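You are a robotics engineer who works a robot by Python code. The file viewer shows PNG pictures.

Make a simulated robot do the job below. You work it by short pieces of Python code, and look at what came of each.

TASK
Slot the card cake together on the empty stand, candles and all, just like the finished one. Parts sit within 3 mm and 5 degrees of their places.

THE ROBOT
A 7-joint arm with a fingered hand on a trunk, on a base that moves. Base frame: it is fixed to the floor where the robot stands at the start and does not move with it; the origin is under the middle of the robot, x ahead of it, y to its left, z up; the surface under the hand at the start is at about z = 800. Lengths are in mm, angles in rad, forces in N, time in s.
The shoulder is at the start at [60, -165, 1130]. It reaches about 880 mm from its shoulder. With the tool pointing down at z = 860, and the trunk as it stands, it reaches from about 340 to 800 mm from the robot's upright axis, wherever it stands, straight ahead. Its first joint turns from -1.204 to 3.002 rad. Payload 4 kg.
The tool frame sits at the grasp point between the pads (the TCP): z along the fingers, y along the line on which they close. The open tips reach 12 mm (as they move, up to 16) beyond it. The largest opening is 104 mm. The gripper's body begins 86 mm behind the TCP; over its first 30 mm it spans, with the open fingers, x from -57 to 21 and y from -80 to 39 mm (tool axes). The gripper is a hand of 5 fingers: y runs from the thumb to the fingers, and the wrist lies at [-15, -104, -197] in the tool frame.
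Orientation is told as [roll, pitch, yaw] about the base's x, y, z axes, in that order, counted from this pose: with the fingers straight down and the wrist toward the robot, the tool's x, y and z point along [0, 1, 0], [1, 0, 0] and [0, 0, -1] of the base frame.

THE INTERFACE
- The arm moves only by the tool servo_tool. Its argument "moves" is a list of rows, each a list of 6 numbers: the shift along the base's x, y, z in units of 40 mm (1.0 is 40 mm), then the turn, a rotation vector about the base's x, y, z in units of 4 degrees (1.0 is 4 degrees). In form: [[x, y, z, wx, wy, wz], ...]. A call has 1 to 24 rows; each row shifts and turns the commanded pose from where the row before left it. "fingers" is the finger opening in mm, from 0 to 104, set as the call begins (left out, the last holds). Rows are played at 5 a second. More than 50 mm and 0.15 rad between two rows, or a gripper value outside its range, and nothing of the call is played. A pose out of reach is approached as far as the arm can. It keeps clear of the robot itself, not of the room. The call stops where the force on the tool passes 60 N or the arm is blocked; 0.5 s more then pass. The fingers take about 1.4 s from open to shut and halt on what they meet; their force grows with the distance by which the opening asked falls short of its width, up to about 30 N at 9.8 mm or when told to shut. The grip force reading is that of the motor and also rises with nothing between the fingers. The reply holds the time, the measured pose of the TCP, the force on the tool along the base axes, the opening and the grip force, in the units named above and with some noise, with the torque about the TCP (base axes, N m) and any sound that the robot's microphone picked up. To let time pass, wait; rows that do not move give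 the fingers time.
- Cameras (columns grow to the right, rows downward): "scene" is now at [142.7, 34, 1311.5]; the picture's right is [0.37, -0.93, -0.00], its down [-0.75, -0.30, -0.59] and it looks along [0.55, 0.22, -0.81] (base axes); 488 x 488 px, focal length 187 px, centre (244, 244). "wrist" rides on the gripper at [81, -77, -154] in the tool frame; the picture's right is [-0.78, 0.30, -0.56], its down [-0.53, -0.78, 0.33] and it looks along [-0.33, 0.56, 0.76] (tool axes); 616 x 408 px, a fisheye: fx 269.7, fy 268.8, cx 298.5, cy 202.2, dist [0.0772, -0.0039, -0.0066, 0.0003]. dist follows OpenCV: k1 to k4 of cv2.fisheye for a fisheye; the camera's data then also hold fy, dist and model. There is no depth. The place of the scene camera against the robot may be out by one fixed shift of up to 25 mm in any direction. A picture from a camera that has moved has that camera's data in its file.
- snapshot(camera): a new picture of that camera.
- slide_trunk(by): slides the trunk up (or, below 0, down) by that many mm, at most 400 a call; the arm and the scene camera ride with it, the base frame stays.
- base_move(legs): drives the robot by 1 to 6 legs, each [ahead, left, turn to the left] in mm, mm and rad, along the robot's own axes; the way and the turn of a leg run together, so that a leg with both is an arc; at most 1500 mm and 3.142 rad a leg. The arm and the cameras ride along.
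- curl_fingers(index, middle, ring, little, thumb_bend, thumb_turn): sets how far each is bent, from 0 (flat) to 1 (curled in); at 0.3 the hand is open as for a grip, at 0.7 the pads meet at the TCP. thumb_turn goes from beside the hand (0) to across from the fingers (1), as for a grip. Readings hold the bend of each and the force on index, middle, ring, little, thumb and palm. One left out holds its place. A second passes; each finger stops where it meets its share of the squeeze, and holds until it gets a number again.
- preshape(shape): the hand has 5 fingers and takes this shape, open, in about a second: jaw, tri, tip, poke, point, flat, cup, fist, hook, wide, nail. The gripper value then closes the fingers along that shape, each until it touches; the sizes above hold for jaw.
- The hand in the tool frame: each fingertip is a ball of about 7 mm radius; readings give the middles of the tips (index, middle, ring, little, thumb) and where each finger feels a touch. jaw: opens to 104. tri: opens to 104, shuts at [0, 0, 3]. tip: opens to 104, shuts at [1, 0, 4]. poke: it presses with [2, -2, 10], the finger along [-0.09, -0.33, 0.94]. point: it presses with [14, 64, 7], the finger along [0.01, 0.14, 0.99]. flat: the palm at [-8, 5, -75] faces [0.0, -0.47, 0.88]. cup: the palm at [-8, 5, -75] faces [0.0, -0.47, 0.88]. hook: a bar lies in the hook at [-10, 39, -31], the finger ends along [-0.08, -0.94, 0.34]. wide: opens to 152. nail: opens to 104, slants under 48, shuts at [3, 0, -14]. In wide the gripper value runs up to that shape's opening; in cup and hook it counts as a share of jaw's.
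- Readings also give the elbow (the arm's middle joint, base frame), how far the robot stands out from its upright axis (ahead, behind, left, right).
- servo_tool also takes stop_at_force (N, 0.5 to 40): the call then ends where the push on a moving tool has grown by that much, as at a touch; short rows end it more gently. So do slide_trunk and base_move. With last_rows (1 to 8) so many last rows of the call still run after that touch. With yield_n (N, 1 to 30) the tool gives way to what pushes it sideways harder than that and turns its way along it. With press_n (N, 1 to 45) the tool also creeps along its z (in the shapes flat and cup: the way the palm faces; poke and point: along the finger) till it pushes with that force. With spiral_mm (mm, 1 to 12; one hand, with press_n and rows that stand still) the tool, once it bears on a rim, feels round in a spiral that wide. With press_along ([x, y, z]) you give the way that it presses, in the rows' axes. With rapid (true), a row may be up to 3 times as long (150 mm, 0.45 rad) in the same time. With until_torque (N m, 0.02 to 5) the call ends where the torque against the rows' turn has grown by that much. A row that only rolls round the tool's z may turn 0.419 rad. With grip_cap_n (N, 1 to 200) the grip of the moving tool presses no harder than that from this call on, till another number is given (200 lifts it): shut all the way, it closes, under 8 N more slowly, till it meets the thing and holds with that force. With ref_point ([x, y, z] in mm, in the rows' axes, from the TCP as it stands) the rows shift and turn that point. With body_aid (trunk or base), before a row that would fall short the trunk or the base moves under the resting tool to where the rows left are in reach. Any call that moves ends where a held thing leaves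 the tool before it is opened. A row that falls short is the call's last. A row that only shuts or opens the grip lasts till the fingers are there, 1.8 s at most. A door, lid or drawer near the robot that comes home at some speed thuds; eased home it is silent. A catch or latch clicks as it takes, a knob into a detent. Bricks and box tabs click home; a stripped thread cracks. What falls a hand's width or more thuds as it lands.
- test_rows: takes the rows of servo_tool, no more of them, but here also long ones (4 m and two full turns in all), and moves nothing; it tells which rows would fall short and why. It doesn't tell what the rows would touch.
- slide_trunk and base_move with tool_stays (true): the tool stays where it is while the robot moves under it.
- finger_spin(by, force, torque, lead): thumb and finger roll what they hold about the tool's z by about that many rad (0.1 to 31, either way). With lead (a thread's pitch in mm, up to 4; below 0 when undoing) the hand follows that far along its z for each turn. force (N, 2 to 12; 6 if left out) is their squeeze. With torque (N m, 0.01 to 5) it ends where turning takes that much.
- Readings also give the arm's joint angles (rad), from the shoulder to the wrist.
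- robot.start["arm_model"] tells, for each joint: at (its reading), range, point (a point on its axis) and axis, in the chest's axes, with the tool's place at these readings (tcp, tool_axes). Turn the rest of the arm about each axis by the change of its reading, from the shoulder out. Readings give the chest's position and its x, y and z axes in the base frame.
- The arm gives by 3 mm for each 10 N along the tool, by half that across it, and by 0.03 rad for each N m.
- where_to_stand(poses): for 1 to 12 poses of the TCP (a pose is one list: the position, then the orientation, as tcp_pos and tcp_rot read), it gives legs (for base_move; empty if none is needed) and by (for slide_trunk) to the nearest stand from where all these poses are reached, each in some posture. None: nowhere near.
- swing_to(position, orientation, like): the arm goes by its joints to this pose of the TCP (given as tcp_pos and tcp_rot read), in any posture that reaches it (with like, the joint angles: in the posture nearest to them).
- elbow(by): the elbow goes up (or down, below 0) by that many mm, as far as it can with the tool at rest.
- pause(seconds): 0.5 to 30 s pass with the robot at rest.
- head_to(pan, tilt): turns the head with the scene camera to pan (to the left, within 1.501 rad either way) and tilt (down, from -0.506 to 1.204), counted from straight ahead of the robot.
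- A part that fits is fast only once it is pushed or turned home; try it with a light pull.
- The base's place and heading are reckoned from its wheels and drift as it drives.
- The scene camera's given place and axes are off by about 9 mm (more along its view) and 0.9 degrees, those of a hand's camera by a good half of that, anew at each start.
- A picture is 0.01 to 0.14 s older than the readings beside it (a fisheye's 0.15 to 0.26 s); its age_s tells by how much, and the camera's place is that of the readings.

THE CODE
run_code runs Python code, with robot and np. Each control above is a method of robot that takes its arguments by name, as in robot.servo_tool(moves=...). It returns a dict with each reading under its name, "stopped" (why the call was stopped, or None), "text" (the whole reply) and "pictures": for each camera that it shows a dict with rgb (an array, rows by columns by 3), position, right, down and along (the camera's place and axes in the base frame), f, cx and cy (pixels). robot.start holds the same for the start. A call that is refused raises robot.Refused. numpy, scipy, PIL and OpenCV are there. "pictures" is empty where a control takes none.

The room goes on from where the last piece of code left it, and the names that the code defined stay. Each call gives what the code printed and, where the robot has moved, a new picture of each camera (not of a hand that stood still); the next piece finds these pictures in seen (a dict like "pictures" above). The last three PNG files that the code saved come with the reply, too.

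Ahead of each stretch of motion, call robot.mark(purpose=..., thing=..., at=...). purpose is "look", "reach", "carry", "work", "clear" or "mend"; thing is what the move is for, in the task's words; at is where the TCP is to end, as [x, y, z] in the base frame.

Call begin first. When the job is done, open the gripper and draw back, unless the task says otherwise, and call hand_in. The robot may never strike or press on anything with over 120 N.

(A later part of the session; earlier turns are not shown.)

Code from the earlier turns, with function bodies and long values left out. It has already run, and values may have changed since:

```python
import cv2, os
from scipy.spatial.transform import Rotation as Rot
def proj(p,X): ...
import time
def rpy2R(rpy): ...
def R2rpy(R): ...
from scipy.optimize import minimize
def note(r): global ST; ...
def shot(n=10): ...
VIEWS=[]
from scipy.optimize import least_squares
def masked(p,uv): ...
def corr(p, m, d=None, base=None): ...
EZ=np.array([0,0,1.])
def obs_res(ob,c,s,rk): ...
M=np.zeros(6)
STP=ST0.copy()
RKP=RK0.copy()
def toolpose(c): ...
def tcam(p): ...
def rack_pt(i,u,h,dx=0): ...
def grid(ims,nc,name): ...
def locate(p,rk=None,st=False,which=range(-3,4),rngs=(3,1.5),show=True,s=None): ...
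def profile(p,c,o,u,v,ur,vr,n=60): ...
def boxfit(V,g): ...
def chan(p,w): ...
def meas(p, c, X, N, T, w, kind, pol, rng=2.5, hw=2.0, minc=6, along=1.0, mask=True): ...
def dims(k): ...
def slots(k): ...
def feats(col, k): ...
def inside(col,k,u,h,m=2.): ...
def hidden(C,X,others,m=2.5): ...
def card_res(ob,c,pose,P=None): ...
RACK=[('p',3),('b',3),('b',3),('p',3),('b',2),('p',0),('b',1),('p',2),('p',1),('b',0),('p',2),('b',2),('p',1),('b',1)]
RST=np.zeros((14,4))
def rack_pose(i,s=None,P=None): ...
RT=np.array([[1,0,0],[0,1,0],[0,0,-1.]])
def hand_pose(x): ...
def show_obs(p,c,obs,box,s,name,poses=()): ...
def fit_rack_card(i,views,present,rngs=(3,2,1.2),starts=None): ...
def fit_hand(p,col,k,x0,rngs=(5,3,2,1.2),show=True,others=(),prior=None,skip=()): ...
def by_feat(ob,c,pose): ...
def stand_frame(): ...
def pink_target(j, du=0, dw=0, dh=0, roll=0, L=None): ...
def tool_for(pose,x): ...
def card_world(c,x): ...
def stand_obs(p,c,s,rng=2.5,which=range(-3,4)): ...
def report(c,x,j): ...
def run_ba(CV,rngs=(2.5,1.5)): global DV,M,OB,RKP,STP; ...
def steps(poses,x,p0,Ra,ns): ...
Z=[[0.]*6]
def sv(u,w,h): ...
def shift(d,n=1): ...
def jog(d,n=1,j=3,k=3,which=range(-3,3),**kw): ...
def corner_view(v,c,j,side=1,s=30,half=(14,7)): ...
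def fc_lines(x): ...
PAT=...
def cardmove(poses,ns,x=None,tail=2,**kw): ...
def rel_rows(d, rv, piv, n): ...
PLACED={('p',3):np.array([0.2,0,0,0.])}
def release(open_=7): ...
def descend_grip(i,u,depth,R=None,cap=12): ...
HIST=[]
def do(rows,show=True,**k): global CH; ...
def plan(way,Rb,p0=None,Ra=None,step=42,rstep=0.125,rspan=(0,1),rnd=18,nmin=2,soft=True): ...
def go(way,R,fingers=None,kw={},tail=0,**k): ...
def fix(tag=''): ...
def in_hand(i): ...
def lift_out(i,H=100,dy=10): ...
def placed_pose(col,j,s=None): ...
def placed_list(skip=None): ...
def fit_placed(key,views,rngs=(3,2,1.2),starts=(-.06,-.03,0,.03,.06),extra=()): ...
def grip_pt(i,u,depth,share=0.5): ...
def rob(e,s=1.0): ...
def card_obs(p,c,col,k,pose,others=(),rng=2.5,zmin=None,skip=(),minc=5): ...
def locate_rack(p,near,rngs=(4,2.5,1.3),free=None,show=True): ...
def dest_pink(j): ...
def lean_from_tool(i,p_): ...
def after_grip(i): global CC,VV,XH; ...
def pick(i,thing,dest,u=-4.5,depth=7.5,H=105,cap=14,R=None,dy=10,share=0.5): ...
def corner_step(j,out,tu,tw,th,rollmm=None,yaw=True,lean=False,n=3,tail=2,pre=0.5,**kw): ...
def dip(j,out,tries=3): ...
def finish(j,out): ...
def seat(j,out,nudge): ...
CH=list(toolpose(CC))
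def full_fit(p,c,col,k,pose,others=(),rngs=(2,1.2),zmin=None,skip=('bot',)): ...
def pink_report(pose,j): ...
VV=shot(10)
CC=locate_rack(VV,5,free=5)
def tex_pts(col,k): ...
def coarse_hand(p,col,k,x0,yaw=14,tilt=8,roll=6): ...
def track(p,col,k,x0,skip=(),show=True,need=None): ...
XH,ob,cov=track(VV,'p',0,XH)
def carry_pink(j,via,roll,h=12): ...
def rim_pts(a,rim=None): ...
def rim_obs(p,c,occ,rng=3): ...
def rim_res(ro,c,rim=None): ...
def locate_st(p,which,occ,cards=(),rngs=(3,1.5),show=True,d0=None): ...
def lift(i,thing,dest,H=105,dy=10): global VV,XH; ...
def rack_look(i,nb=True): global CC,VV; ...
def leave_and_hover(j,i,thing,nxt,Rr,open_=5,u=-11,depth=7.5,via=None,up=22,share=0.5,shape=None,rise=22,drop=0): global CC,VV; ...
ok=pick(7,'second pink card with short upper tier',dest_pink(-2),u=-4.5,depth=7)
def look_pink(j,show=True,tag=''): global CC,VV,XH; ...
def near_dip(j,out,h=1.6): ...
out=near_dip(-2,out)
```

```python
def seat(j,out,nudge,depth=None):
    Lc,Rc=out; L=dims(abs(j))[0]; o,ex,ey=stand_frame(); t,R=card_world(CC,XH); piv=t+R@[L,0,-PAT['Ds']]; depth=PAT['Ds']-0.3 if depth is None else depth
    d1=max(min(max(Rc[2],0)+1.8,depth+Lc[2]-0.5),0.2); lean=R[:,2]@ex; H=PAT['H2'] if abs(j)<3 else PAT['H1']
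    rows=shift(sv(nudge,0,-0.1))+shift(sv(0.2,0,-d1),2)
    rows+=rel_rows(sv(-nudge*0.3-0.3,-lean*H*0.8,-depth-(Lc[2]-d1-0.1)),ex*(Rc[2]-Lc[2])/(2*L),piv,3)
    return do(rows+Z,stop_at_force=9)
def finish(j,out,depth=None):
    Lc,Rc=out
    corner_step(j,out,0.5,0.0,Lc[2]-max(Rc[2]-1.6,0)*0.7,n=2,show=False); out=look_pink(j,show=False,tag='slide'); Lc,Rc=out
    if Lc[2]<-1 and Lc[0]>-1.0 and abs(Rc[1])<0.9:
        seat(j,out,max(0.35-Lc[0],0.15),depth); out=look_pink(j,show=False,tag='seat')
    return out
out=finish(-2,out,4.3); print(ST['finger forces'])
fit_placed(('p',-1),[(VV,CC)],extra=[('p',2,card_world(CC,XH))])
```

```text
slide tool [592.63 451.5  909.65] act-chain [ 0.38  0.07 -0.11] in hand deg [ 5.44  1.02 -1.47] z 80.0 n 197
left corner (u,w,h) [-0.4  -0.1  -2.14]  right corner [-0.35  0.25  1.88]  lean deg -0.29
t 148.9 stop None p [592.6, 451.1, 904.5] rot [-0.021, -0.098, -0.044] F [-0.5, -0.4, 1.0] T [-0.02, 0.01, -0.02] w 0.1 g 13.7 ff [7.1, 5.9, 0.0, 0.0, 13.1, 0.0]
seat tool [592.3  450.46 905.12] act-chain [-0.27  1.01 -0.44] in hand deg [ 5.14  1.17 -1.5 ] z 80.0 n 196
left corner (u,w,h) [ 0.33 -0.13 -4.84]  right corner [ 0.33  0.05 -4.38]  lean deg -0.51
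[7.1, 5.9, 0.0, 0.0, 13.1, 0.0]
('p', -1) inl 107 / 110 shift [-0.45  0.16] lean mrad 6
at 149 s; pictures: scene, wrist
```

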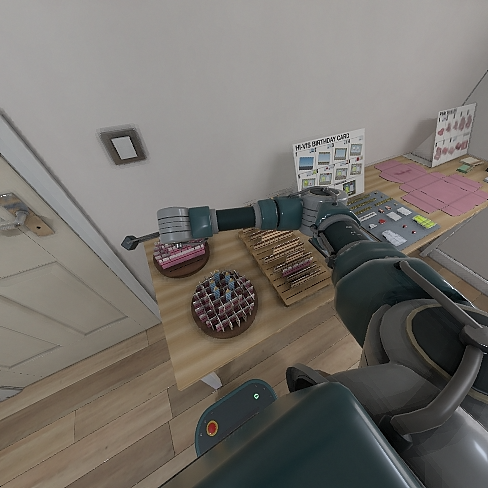

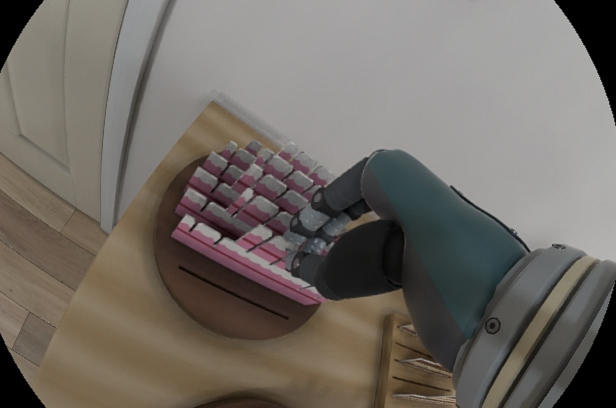

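```python
RP=Rot.from_euler('z',RKP[3]).as_matrix()@rpy2R([0.17,0,0])
def grip_pt(i,u,depth,share=0.5):
    s=RST[i].copy(); s[1:3]*=share; t,R=rack_pose(i,s); H=PAT['H2'] if RACK[i][1]<3 else PAT['H1']
    return t+R@[u,0.5,H-depth]+EZ*3.6
g=grip_pt(3,-52.3,8); print(g)
rows=plan([[560,380,960],g+[20,10,85],g+[0,0,55]],RP,p0=CH[0]+[0,0,32],Ra=CH[1]); rows=shift([0,0,32])+rows+shift([0,0,-55],2); print(len(rows),robot.test_rows(moves=rows)['text'])
leave_and_hover(-2,3,'second pink card with short upper tier','last low pink card',RP,u=-52.3,depth=8,via=[[550,330,965],[440,110,955]],shape='tip',rise=30,up=50,drop=1,open_=4.5)
show_obs(VV,CC,[],(120,150,380,400),4,'a.png',[(*RACK[i],rack_pose(i)) for i in (3,4)])
```

```text
[366.49  76.8  857.2 ]
18 every row is in reach
fingertips at the last pose, as now bent (base frame): [[372.0, 86.0, 854.0], [372.0, 68.0, 851.0], [361.0, 42.0, 917.0], [358.0, 30.0, 919.0], [360.0, 77.0, 853.0]]
t 149.8 stop None p [592.2, 450.4, 906.2] rot [-0.021, -0.098, -0.044] F [0.4, -0.1, 0.5] T [0.02, -0.02, 0.03] w 4.8 g 0.0 ff [0.1, 0.0, 0.0, 0.0, 0.0, 0.0]
('p', -2) inl 207 / 209 shift [-0.04  0.14] lean mrad 4
pink -2 left [ 0.11 -0.06 -8.95] right [ 0.11 -0.03 -8.96] lean 3
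('p', -1) inl 119 / 119 shift [-0.5   0.24] lean mrad 4
t 155.9 stop None p [364.3, 76.7, 906.8] rot [0.169, 0.0, -0.046] F [-0.8, -0.3, 0.3] T [0.0, -0.01, 0.0] w 8.0 g 0.0 ff [0.1, 0.0, 0.0, 0.1, 0.1, 0.1]
  card 2 148 149 [-0.28  0.36] lean -3 was 6
  card 4 237 237 [0.01 0.13] lean 2 was 29
  card 3 138 138 [-0.12  0.25] lean 2 was 3
rack locate n 1275 inl 1248 grooves 38 d [ 0.1  -0.3   0.62] [-0.41 -0.19  0.35] card [-0.12  0.25] [1.22 0.27] was 1.750449724338159
rack hover tool [365.8   76.79 906.57] actual-chain [-0.69 -0.   -0.64] [0.72 1.93 0.18]
[0.5, 11.3, 4.1] [-0.6, -12.6, 3.4]
at 156 s; pictures: scene, wrist, a.png
```

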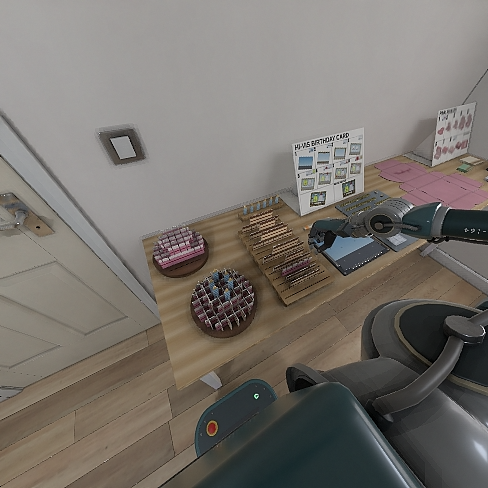

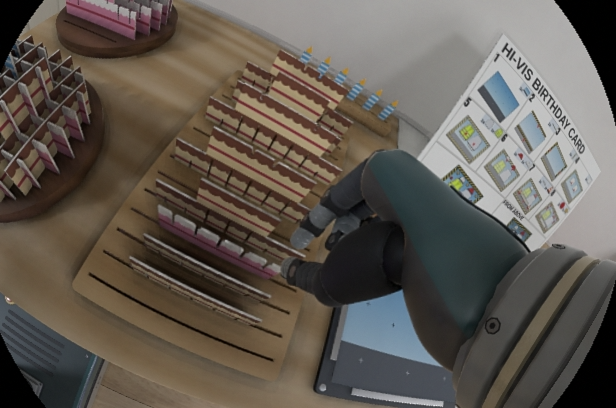

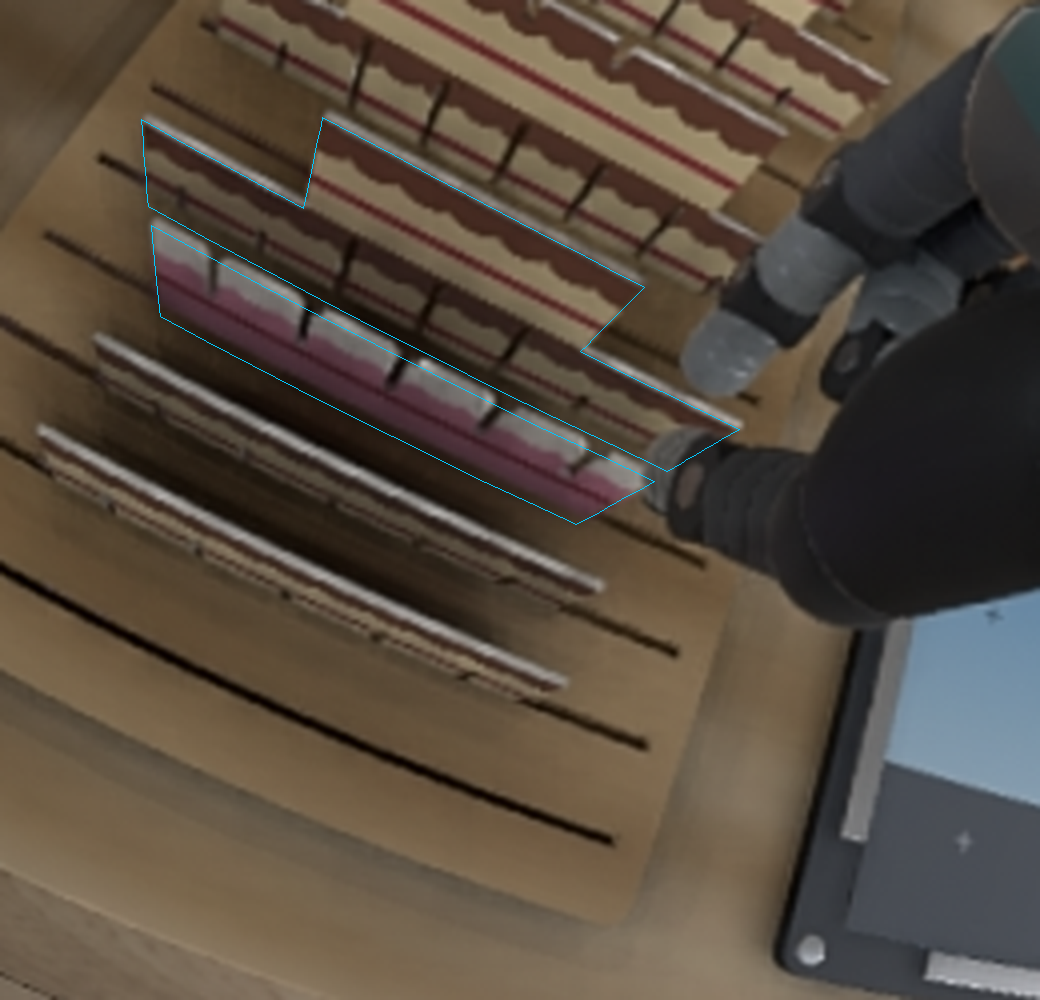

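```python
def coarse_hand(p,col,k,x0,yaw=18,tilt=9,roll=9):
    c=tcam(p); Q,C=tex_pts(col,k); img=cv2.GaussianBlur(p['f32'],(0,0),0.8); t0,R0_=hand_pose(x0); piv=np.array([0,-0.3,3.3]); q0_=R0_.T@(piv-t0); q0_[1]=0; a0=np.degrees(x0[3:])
    def pose(a): R=Rot.from_rotvec(np.radians(a)).as_matrix()@RT; return piv-R@q0_,R
    def score(a):
        t,R=pose(a); uv=proj(c,t+Q@R.T); ok=~masked(p,uv); u=uv[ok].astype(np.float32)
        I=cv2.remap(img,u[None,:,0],u[None,:,1],cv2.INTER_LINEAR)[0]+1; E=C[ok]
        g=np.median(I.sum(1)/E.sum(1)); d=np.linalg.norm(I/I.sum(1,keepdims=True)-E/E.sum(1,keepdims=True),axis=1)/0.04+np.abs(np.log(I.sum(1)/E.sum(1)/g))/0.35
        return np.mean(np.exp(-d))
    G=[(a,a0[1]+b,a0[2]*0.5+c_) for a in np.arange(4-tilt,4+tilt+.1,1.5 if k<3 else 3) for b in np.arange(-roll,roll+.1,3) for c_ in np.arange(-yaw,yaw+.1,1.5)]
    sc=np.array([score(np.array(g)) for g in G]); best=None
    for n in np.argsort(-sc)[:5]:
        so=minimize(lambda a:-score(a),np.array(G[n]),method='Nelder-Mead',options=dict(initial_simplex=np.array(G[n])+np.vstack([np.zeros(3),np.eye(3)]),xatol=0.05,fatol=1e-4))
        t,R=pose(so.x); x,ob,cov=fit_hand(p,col,k,np.r_[t,np.radians(so.x)],rngs=(3,2,1.2),show=False); s=(np.abs(card_res(ob,c,hand_pose(x)))<0.25).sum()
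        if best is None or s>best[0]: best=(s,x)
    return best[1]
ok=pick(3,'last low pink card',dest_pink(-3)+[0,-52,0],u=-52.3,depth=8,R=RP,H=100,cap=12,dy=0)
print(ok,ST['fingertips'][0],ST['fingertips'][4])
show_obs(VV,tcam(VV),[VV.get('ob',[])],(120,130,370,370),4.5,'a.png')
```

```text
t 158.3 stop None p [366.4, 76.0, 856.3] rot [0.169, 0.0, -0.046] F [-0.1, 0.0, 0.5] T [0.03, -0.01, -0.02] w 8.0 g 0.0 ff [0.0, 0.1, 0.0, 0.0, 0.1, 0.1]
t 159.4 stop None p [366.9, 76.3, 856.2] rot [0.169, 0.0, -0.046] F [0.4, 0.1, 0.3] T [0.02, 0.0, 0.01] w 0.0 g 11.7 ff [11.9, 0.0, 0.0, 0.0, 11.7, 0.0]
   mean force [0.21, 0.38, 0.12]
   tips [[1.3, 5.6, 4.3], [-9.2, -4.3, -50.0]] [-0.3, -5.7, 3.4]
rack locate n 1135 inl 1112 grooves 33 d [0.19 0.6  0.48] [ 0.82  0.26 -0.45] card [0.18 0.04] [59.34  0.65] was 18.17295788671528
grip tool [367.41  76.35 856.57] actual-chain [ 0.69 -0.41 -0.63] [ 0.5   1.63 -0.49]
   lean from tool 36
CHECK GRIP
False [1.3, 5.6, 4.3] [-0.3, -5.7, 3.4]
at 159 s; pictures: scene, wrist, a.png
```

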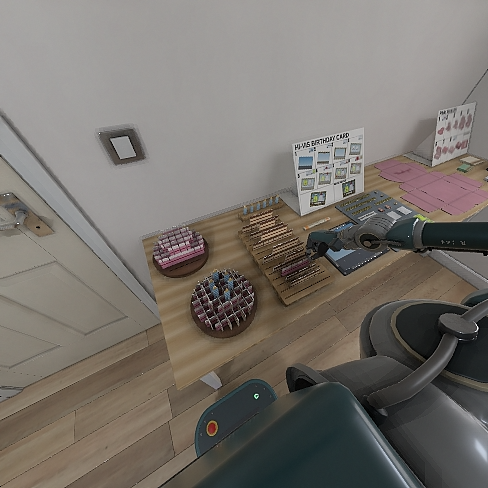

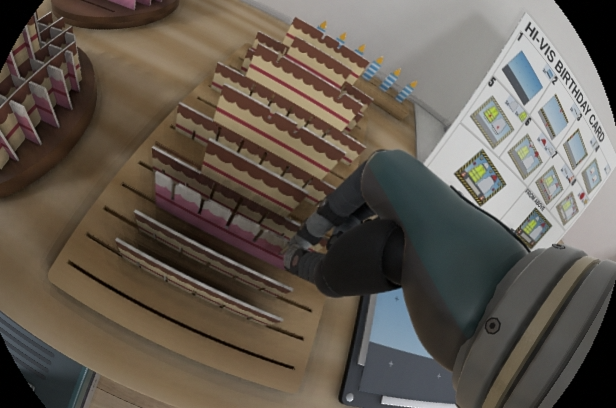

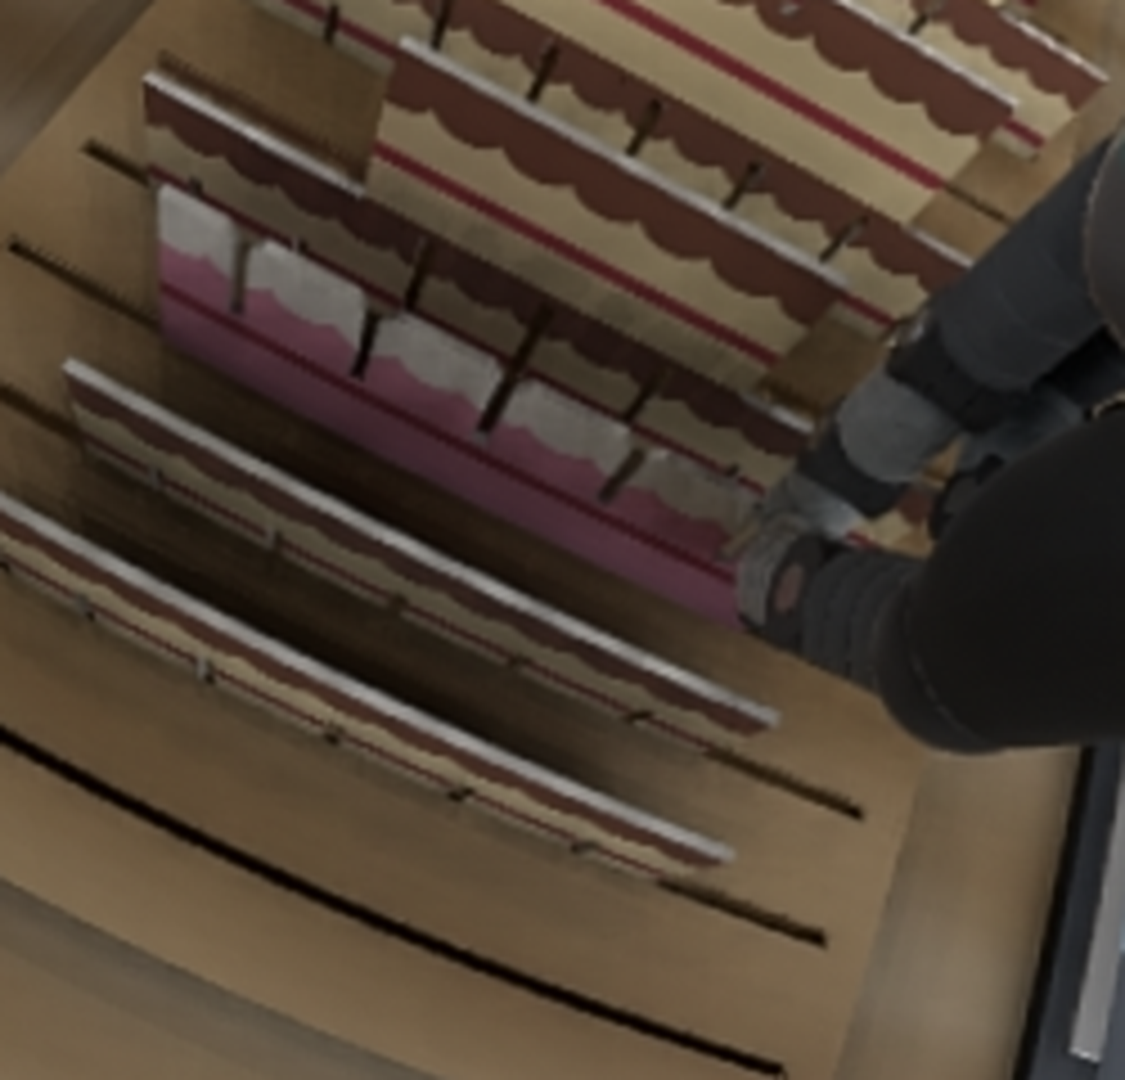

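```python
ok=lift(3,'last low pink card',dest_pink(-3)+[0,-52,0],H=100,dy=0)
print(ok,ST['fingertips'][0],ST['fingertips'][4])
show_obs(VV,tcam(VV),[VV.get('ob',[])],(120,130,370,370),4.5,'a.png')
```

```text
t 161.5 stop None p [362.9, 78.6, 953.7] rot [0.169, 0.002, -0.044] F [1.3, 0.2, 0.0] T [0.03, 0.0, 0.03] w 0.0 g 12.5 ff [11.1, 0.0, 0.0, 0.1, 11.1, 0.0]
hand fit t [43.62 -9.02 47.54] deg [  5.24 -11.1   -7.91] sd [0.06 0.1  0.33] [0.07 0.18 0.07] n 173 inl 169 mad 0.058
True [1.5, 6.6, 4.1] [0.3, -5.2, 2.5]
at 162 s; pictures: scene, wrist, a.png
```

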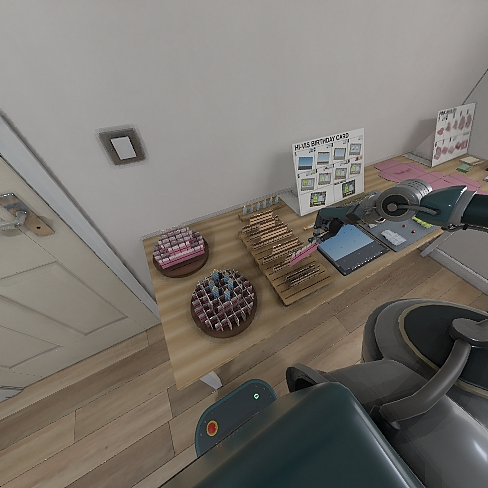

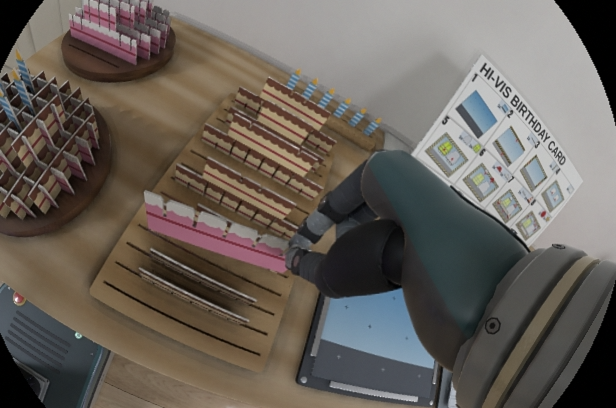

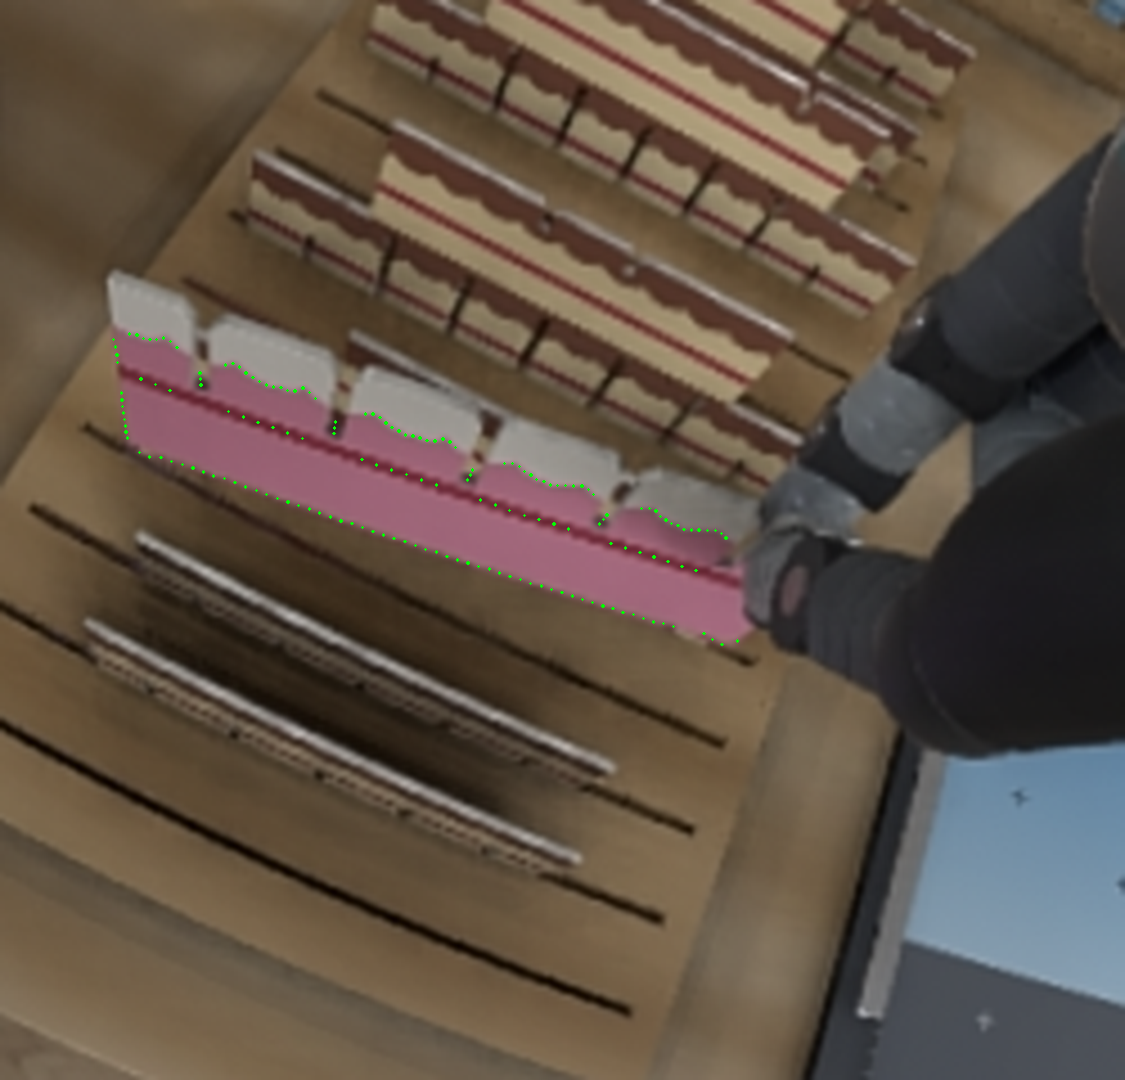

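```python
def corner_step(j,out,tu,tw,th,rollmm=None,yaw=True,lean=False,n=3,tail=2,sg=1,**kw):
    A_,B_=out if sg>0 else out[::-1]; L=dims(abs(j))[0]; o,ex,ey=stand_frame(); t,R=card_world(CC,XH); piv=t+R@[sg*L,0,-PAT['Ds']]
    rv=np.zeros(3)
    if yaw: rv+=sg*EZ*(A_[1]-B_[1])/(2*L)
    if rollmm is not None: rv+=sg*ex*((B_[2]-A_[2])-rollmm)/(2*L)
    if lean: rv+=-ey*(R[:,2]@ex)
    d=sv(sg*tu-A_[0],tw-A_[1],th-A_[2])
    if lean: last=sv(0,0.8,-3.2); rows=rel_rows(d-last,rv,piv,n)+shift(last,2)
    else: rows=rel_rows(d,rv,piv,n)
    return do(rows+Z*tail,**kw)
pt,Rt=tool_for(pink_target(-3,1.8,-5,PAT['Ds']+12,-np.radians(2.5)),XH); print(pt,R2rpy(Rt))
way=[[400,90,978],[530,170,978],[548,330,965],pt+sv(0,-14,50),pt]; print(robot.test_rows(moves=plan(way,Rt,rspan=(0.1,0.7),rnd=14))['text'][:200])
go(way,Rt,rspan=(0.1,0.7),rnd=14,tail=2); out=look_pink(-3,tag='hover')
show_obs(VV,tcam(VV),[VV.get('ob',[])],(100,90,370,350),4.2,'a.png')
```

```text
[563.47 399.41 880.11] [ 0.24 -0.07 -0.17]
every row is in reach
fingertips at the last pose, as now bent (base frame): [[570.0, 402.0, 877.0], [554.0, 379.0, 934.0], [549.0, 362.0, 937.0], [545.0, 350.0, 939.0], [559.0, 402.0, 877.0]]
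t 165.7 stop None p [563.2, 400.8, 879.1] rot [0.24, -0.071, -0.168] F [-0.9, -0.8, 0.5] T [-0.01, -0.02, -0.02] w 0.0 g 11.9 ff [11.3, 0.1, 0.0, 0.0, 11.1, 0.0]
   mean force [0.27, 0.0, -0.11]
locate grooves 0 rim 5 mad 0.02 cards [155, 119] d [ 0.63 -0.16 -0.25] [-1.37  0.15 -0.37]
hover tool [563.64 399.04 878.99] act-chain [ 0.17 -0.37 -1.11] in hand deg [  6.05 -11.37  -7.96] z 48.1 n 176
left corner (u,w,h) [ 1.42 -5.84 14.77]  right corner [ 1.5  -5.36 10.61]  lean deg 0.88
at 166 s; pictures: scene, wrist, a.png
```

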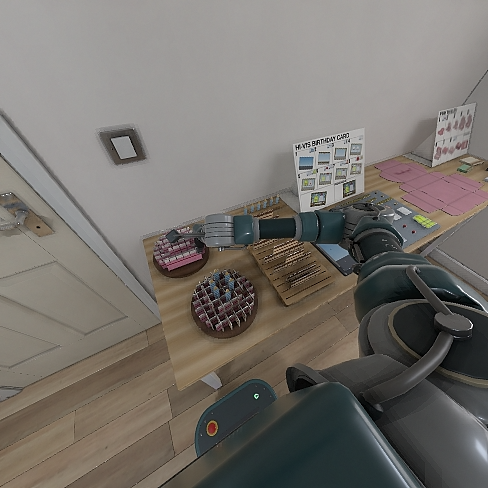

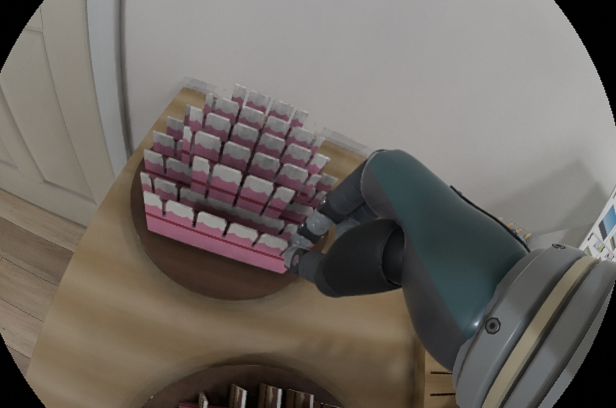

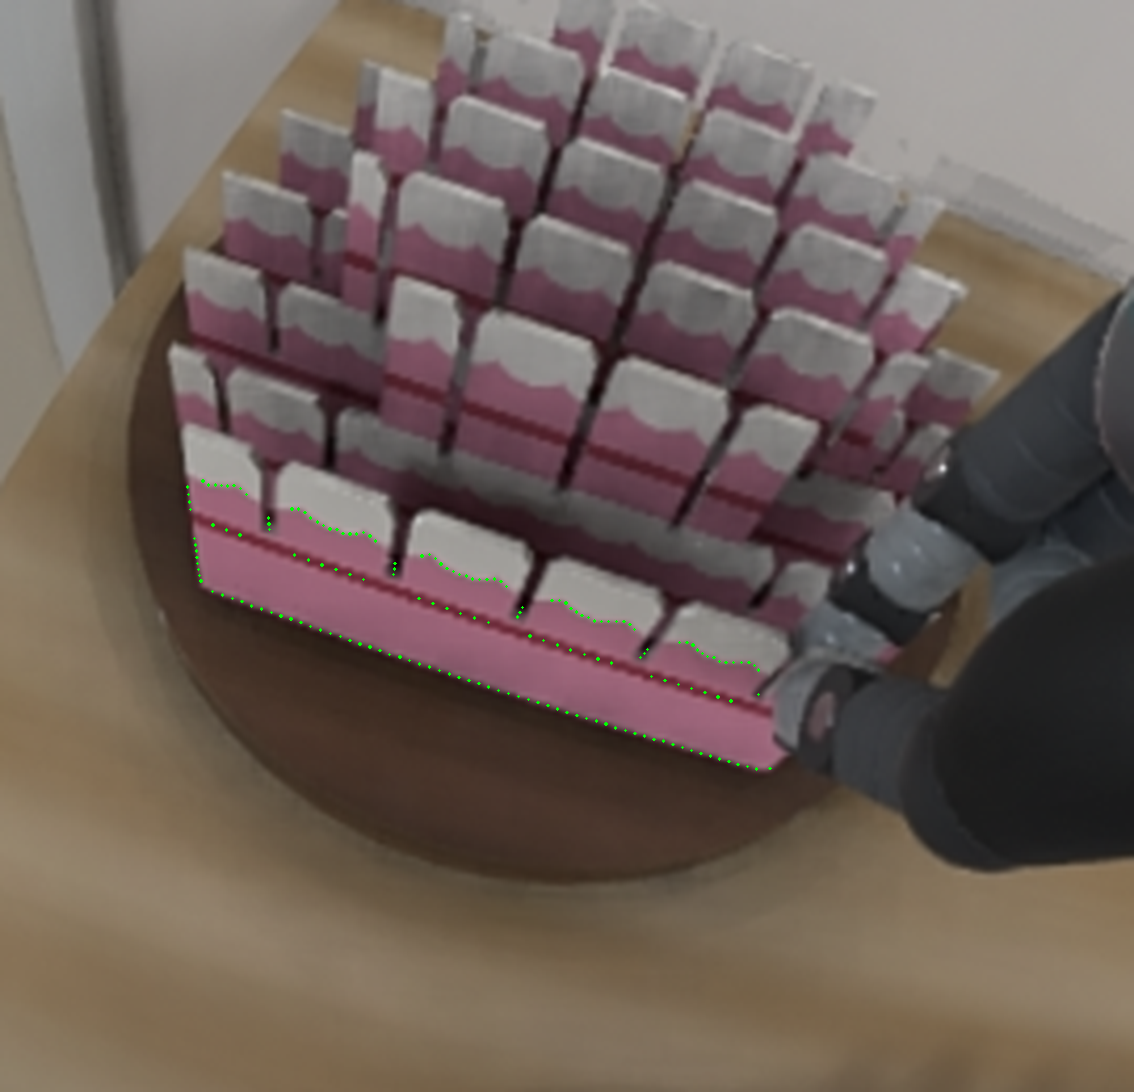

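```python
for n,v in enumerate(VIEWS[-22:]):
    print(v['id'],v['st']['clock'],v['st']['tcp_pos'],v.get('which'),v['st']['shape'],v['st']['width'])
```

```text
63 122.4 [615.5, 441.4, 915.3] range(-3, -1) tip 0.0
64 123.7 [616.4, 441.5, 910.9] range(-3, -1) tip 0.0
65 124.6 [615.7, 444.4, 909.0] range(-3, -1) tip 0.0
66 126.3 [617.1, 439.9, 901.8] range(-3, -1) tip 0.0
67 128.7 [615.7, 441.6, 918.9] range(-3, -1) tip 4.6
68 133.2 [465.3, 109.7, 918.4] None tri 7.4
69 136.0 [464.5, 110.5, 898.1] None tri 0.1
70 138.0 [463.4, 120.3, 1002.7] None tri 0.1
71 141.3 [590.4, 451.1, 922.0] range(-3, -2) tri 0.1
72 141.3 [590.4, 451.1, 922.0] range(-3, -2) tri 0.1
73 143.0 [592.2, 451.3, 916.9] range(-3, -2) tri 0.1
74 143.9 [592.6, 449.9, 914.1] range(-3, -2) tri 0.1
75 144.6 [592.6, 450.2, 911.1] range(-3, -2) tri 0.1
76 145.3 [591.1, 450.8, 912.2] range(-3, -2) tri 0.1
77 146.4 [590.9, 451.3, 910.9] range(-3, -2) tri 0.1
78 147.3 [593.5, 451.8, 909.0] range(-3, -2) tri 0.1
79 148.9 [592.6, 451.1, 904.5] range(-3, -2) tri 0.1
80 151.0 [593.3, 452.0, 923.7] range(-3, -2) tri 3.4
81 155.9 [364.3, 76.7, 906.8] None tip 8.0
82 159.4 [366.9, 76.3, 856.2] None tip 0.0
83 161.5 [362.9, 78.6, 953.7] None tip 0.0
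84 165.7 [563.2, 400.8, 879.1] range(-3, -3) tip 0.0
at 166 s; pictures: none, as the robot has not moved
```

```python
def joint_placed(views,keys,dz_free=True):
    # views: (picture, grooves visible, keys present, extra occluders)
    n=len(keys); D=np.array([locate_st(v,w,[(c_,abs(j),placed_pose(c_,j)) for c_,j in pr]+ex_,cards=[k for k in pr if k in keys],show=False)['d'] for v,w,pr,ex_ in views]); S=np.array([np.r_[PLACED[k][:4],0] for k in keys])
    def ps(k,s): t,R=placed_pose(*k,s); return t+EZ*s[4],R
    for rng in (2,1.3):
        data=[]
        for (v,w,pr,ex_),d in zip(views,D):
            c=corr(v,M,d); v['which']=w; occ={k:(k[0],abs(k[1]),ps(k,S[keys.index(k)]) if k in keys else placed_pose(*k)) for k in pr}; v['occ']=list(occ.values())+ex_
            data.append((stand_obs(v,c,STP,rng,w) if len(w) else [],rim_obs(v,c,v['occ'],rng),{k:card_obs(v,c,*occ[k],[o_ for kk,o_ in occ.items() if kk!=k]+ex_,rng,zmin=STP[2]+3,skip=('bot',)) for k in pr if k in keys}))
        def F(x):
            S=x[:5*n].reshape(n,5); D=x[5*n:].reshape(-1,6); R=[(S/[0.3,0.2,0.05,0.002,0.3]).ravel(),(D/([0.0015]*3+[0.9]*3)).ravel()]
            for (v,*_),d,(ob,ro,co) in zip(views,D,data):
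                c=corr(v,M,d); R+=[rob(obs_res(ob,c,STP,RKP)/0.15,1.5),rob(rim_res(ro,c)/0.25,1.2)]+[rob(card_res(o_,c,ps(k,S[keys.index(k)]))/0.25)*0.5 for k,o_ in co.items()]
            return np.concatenate(R)
        so=least_squares(F,np.r_[S.ravel(),D.ravel()],x_scale='jac',max_nfev=8); S=so.x[:5*n].reshape(n,5); D=so.x[5*n:].reshape(-1,6)
    for k,s in zip(keys,S): print(k,'u %.2f w %.2f lean %.1f yaw %.1f dz %.2f'%(s[0],s[1],s[2]*1000,s[3]*1000,s[4]))
    return S,D
Pk=lambda a:[('p',j) for j in range(a,4)]
def held(v,col,k,x): return [(col,k,card_world(corr(v,M),x))]
xa=np.r_[4.5,-7,80,np.radians([5.5,1.2,-1.5])]
views=[(VIEWS[67],range(-3,-1),Pk(-1),[]),(VIEWS[73],range(-3,-2),Pk(-1),held(VIEWS[73],'p',2,xa)),(VIEWS[79],range(-3,-2),Pk(-1),held(VIEWS[79],'p',2,xa)),(VIEWS[80],range(-3,-2),Pk(-2),[]),(VIEWS[68],range(-3,-1),Pk(-1),[]),(VIEWS[81],range(-3,-2),Pk(-2),[]),(VIEWS[83],range(-3,-2),Pk(-2),[]),(VIEWS[84],[],Pk(-2),held(VIEWS[84],'p',3,XH))]
t0=time.time(); S_,D_=joint_placed(views,Pk(-2)[:5]); print(D_[:,:3]*1000,D_[:,3:],time.time()-t0)
print(report(corr(VV,M,D_[-1]),XH,-3))
```

```text
('p', -2) u 0.05 w 0.05 lean 6.2 yaw 0.2 dz -0.09
('p', -1) u -0.26 w 0.08 lean 5.1 yaw -1.2 dz 0.05
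('p', 0) u -0.33 w -0.12 lean 4.9 yaw -0.6 dz 0.04
('p', 1) u -0.07 w -0.02 lean 6.4 yaw -1.2 dz 0.04
('p', 2) u 0.30 w -0.00 lean 41.6 yaw 0.1 dz -0.08
[[-0.49  0.85  1.2 ]
 [-0.68 -0.02 -0.6 ]
 [-0.71 -0.47  0.47]
 [-0.48  0.74 -0.49]
 [-0.29 -0.43 -0.35]
 [ 0.16 -0.66  0.81]
 [-0.97 -0.62  0.49]
 [ 0.56 -0.42 -0.65]] [[-0.96  0.61 -1.59]
 [-0.35 -0.59 -0.46]
 [ 0.21  0.87  0.1 ]
 [-0.17  0.1   0.84]
 [-1.41 -1.71  0.53]
 [-1.52 -1.15  0.71]
 [-1.   -1.62  0.64]
 [-1.36  0.23 -0.47]] 40.71864151954651
left corner (u,w,h) [ 1.49 -5.78 14.66]  right corner [ 1.57 -5.33 10.51]  lean deg 0.87
(array([ 1.49, -5.78, 14.66]), array([ 1.57, -5.33, 10.51]))
at 166 s; pictures: none, as the robot has not moved
```

```python
for k,s in zip(Pk(-2)[:5],S_): PLACED[k]=s[:4].copy()
def mir(out,sg): return out if sg>0 else (out[1]*[-1,1,1],out[0]*[-1,1,1])
def dip(j,out,tries=3,sg=1):
    for n in range(tries+1):
        Lc,Rc=mir(out,sg)
        if Lc[2]<-0.9: return out
        err=0.03-Lc[1]
        if abs(err)<0.3 or (0<err<0.75 and Lc[2]>0.6):
            do(shift(sv(0,err*0.8,-0.4*max(Lc[2],0)))+shift(sv(0,err*0.2+0.1,-0.6*max(Lc[2],0)-0.5))+shift(sv(0,0.1,-1.8))+Z*2,show=False)
            return look_pink(j,show=False,tag='dip')
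        if n==tries: break
        do(shift(sv(sg*min(0,-1.0-Lc[0]),err*0.8,min(1.0-Lc[2],0)*0.6 if Lc[2]>0.3 else 0.5))+Z*2,show=False); out=look_pink(j,show=False,tag='edge')
    return out
out=look_pink(-3,show=False,tag='hover')
corner_step(-3,out,-1.8,-0.9,2.6,rollmm=4.5,sg=-1,show=False); a=XH.copy(); out=look_pink(-3,show=False,tag='near')
A_,B_=mir(out,-1)
if B_[2]-A_[2]>2.5 and A_[0]<-0.5 and abs(A_[1]-B_[1])<2.5: out=dip(-3,out,sg=-1)
grid([corner_view(VV,CC,-3,s=24),corner_view(VV,CC,-3,-1,s=24)],2,'a.png'); print(ST['finger forces'])
```

```text
hover tool [563.79 399.15 878.83] act-chain [ 0.32 -0.26 -1.28] in hand deg [  6.05 -11.37  -7.96] z 48.0 n 176
left corner (u,w,h) [ 1.52 -5.73 14.59]  right corner [ 1.59 -5.23 10.47]  lean deg 0.89
near tool [567.52 400.06 872.64] act-chain [-0.3   0.69  0.39] in hand deg [  6.15 -11.32  -6.96] z 48.0 n 176
left corner (u,w,h) [3.06 0.65 9.37]  right corner [ 3.19 -1.68  4.4 ]  lean deg 0.99
edge tool [569.32 399.99 870.15] act-chain [ 0.14  0.64 -0.05] in hand deg [  6.16 -11.28  -6.94] z 48.0 n 177
left corner (u,w,h) [3.07 2.32 6.98]  right corner [3.2  0.15 1.86]  lean deg 0.98
dip tool [568.44 399.85 865.85] act-chain [-0.82  0.51 -0.19] in hand deg [  5.77 -10.47  -7.8 ] z 47.8 n 119
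left corner (u,w,h) [3.35 0.54 3.63]  right corner [ 3.54 -0.09 -2.97]  lean deg 0.43
[11.8, 0.1, 0.0, 0.0, 11.8, 0.0]
at 169 s; pictures: scene, wrist, a.png
```

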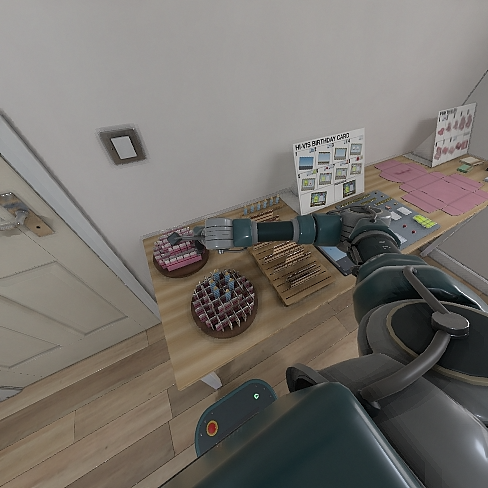

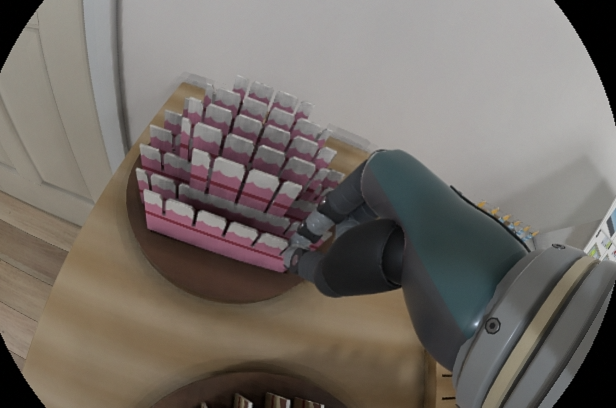

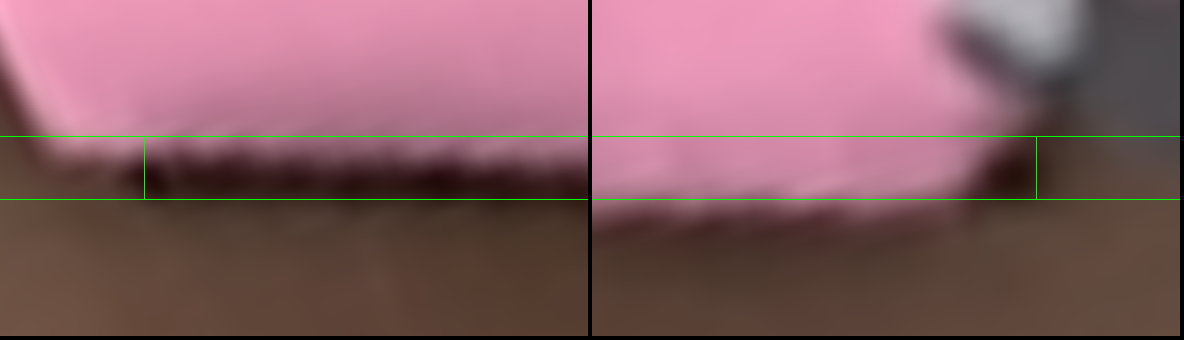

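```python
def seat(j,out,nudge,depth=None,sg=1):
    Lc,Rc=mir(out,sg); L=dims(abs(j))[0]; o,ex,ey=stand_frame(); t,R=card_world(CC,XH); piv=t+R@[sg*L,0,-PAT['Ds']]; depth=PAT['Ds']-0.3 if depth is None else depth
    d1=max(min(max(Rc[2],0)+1.8,depth+Lc[2]-0.5),0.2); lean=R[:,2]@ex; H=PAT['H2'] if abs(j)<3 else PAT['H1']
    rows=shift(sv(sg*nudge,0,-0.1))+shift(sv(sg*0.2,0,-d1),2)
    rows+=rel_rows(sv(-sg*(nudge*0.3+0.3),-lean*H*0.8,-depth-(Lc[2]-d1-0.1)),sg*ex*(Rc[2]-Lc[2])/(2*L),piv,3)
    return do(rows+Z,stop_at_force=9)
corner_step(-3,out,0.4,0.0,-4.2,n=3,sg=-1,show=False); out=look_pink(-3,show=False,tag='slide'); A_,B_=mir(out,-1)
if A_[2]<-1 and A_[0]>-1.2 and abs(B_[1])<0.9:
    seat(-3,out,max(0.35-A_[0],0.15),sg=-1); out=look_pink(-3,show=False,tag='seat')
```

```text
slide tool [568.54 396.17 863.84] act-chain [-0.71  0.78 -0.97] in hand deg [  5.93 -10.17  -7.8 ] z 46.8 n 118
left corner (u,w,h) [-0.02  0.18  3.18]  right corner [ 0.21 -0.3  -4.22]  lean deg 0.45
t 171.3 stop None p [568.8, 399.1, 859.9] rot [0.183, -0.08, -0.168] F [-0.3, -0.6, 2.2] T [0.04, -0.02, 0.0] w 0.0 g 12.0 ff [12.0, 0.0, 0.1, 0.0, 11.9, 0.0]
seat tool [567.53 399.06 859.48] act-chain [-1.5   0.9  -0.09] in hand deg [  5.28 -10.28  -7.7 ] z 47.3 n 116
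left corner (u,w,h) [ 0.   -0.21 -8.83]  right corner [ 0.   -0.55 -8.61]  lean deg -0.10
at 171 s; pictures: scene, wrist
```

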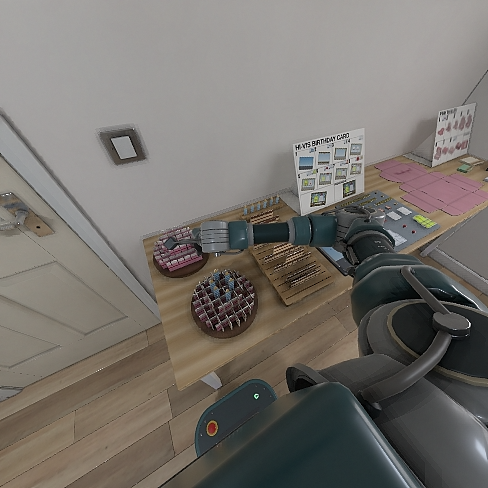

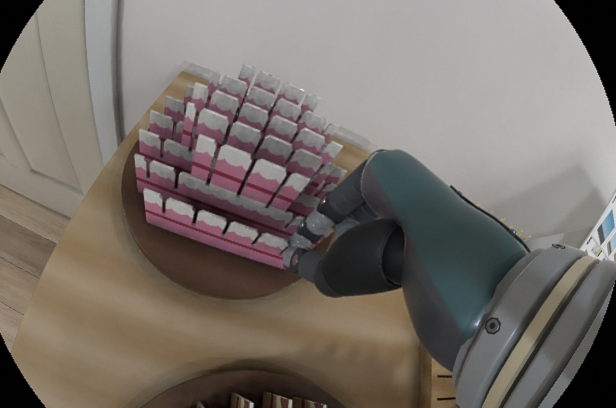

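```python
def brown_target(j,du=0,dw=0,dh=0,roll=0):
    o,ex,ey=stand_frame(); R=Rot.from_rotvec(-ey*roll).as_matrix()@np.array([ex,-ey,EZ]).T
    return o+ey*(22*j-dw)+ex*du+EZ*dh,R
xe=np.r_[44,-9,47.5,np.radians([6,-11.3,-8])]
for j in (-3,3):
    pt,Rt=tool_for(brown_target(j,dh=50),xe); rows=plan([CH[0]+[0,0,70],pt+[0,0,40],pt],Rt,rspan=(0.2,0.9))+shift([0,0,-38],1)
    print(j,pt,R2rpy(Rt),len(rows),robot.test_rows(moves=rows)['text'][:300])
def grip_pt(i,u,depth,share=0.5):
    s=RST[i].copy(); s[1:3]*=share; t,R=rack_pose(i,s); H=PAT['H2'] if RACK[i][1]<3 else PAT['H1']
    return t+R@[u,0.1,H-depth]+EZ*3.6
PLACED['p',-3]=np.array([0.,0,0.005,0])
robot.mark(purpose='clear',thing='last low pink card',at=list(map(float,CH[0]+[0,0,60])))
do(Z,fingers=5)
g=grip_pt(1,-53,8,0.5)
do(shift([0,0,4])+shift([0,-1,10])+shift([-2,-3,16]),show=False)
VV=shot(8); CC=locate_st(VV,[],placed_list(),cards=[('p',-2),('p',-1),('p',0)]); fit_placed(('p',-3),[(VV,CC)]); pink_report(full_fit(VV,CC,'p',3,placed_pose('p',-3),zmin=STP[2]+2)[0],-3)
robot.mark(purpose='reach',thing='first low brown card',at=list(map(float,g)))
go([CH[0]+[-15,-25,55],[500,200,960],[370,95,935],g+[0,0,25]],RP,rspan=(0.1,0.8),rnd=14,tail=1)
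rack_look(1); print(grip_pt(1,-53,8,0.5),ST['joint angles'])
show_obs(VV,CC,[],(100,150,380,400),4,'a.png',[(*RACK[i],rack_pose(i)) for i in (1,2)])
```

```text
-3 [582.88 388.14 908.08] [ 0.2  -0.09 -1.74] 19 every row is in reach
fingertips at the last pose, as now bent (base frame): [[584.0, 383.0, 867.0], [563.0, 400.0, 925.0], [547.0, 405.0, 929.0], [535.0, 409.0, 931.0], [585.0, 394.0, 867.0]]
3 [585.59 520.12 908.08] [ 0.2  -0.09 -1.74] 19 every row is in reach
fingertips at the last pose, as now bent (base frame): [[587.0, 515.0, 867.0], [566.0, 532.0, 925.0], [549.0, 537.0, 929.0], [537.0, 540.0, 931.0], [587.0, 526.0, 867.0]]
t 172.8 stop None p [568.6, 399.1, 859.4] rot [0.183, -0.08, -0.168] F [-0.2, -0.1, -0.1] T [-0.01, 0.0, -0.03] w 6.2 g 0.1 ff [0.0, 0.0, 0.0, 0.1, 0.1, 0.0]
   mean force [0.01, -0.24, 0.58]
locate grooves 0 rim 4 mad 0.07 cards [215, 133, 92] d [0.18 0.35 0.13] [-0.3   0.71 -0.84]
('p', -3) inl 124 / 124 shift [0.09 0.08] lean mrad 5
pink -3 left [-0.02 -0.02 -8.93] right [-0.02 -0.32 -8.41] lean 2
t 178.1 stop None p [319.8, 80.4, 873.0] rot [0.168, 0.0, -0.043] F [0.1, 0.4, 0.6] T [0.0, 0.0, 0.0] w 6.2 g 0.1 ff [0.0, 0.0, 0.1, 0.0, 0.1, 0.1]
  card 2 128 128 [0.08 0.04] lean 5 was -3
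  card 1 137 137 [-0.03 -0.2 ] lean 61 was 55
rack locate n 726 inl 705 grooves 41 d [ 0.25  0.2  -1.5 ] [ 0.29 -1.95 -0.05] card [-0.03 -0.21] [60.86 -0.79] was 60.633807719676426
rack hover tool [318.58  79.65 873.15] actual-chain [-0.36  1.34  0.5 ] [-2.23 -1.63 -0.18]
[318.9   78.28 847.65] [0.939, 2.032, -1.66, 2.159, -1.698, 0.204, -2.901]
at 178 s; pictures: scene, wrist, a.png
```

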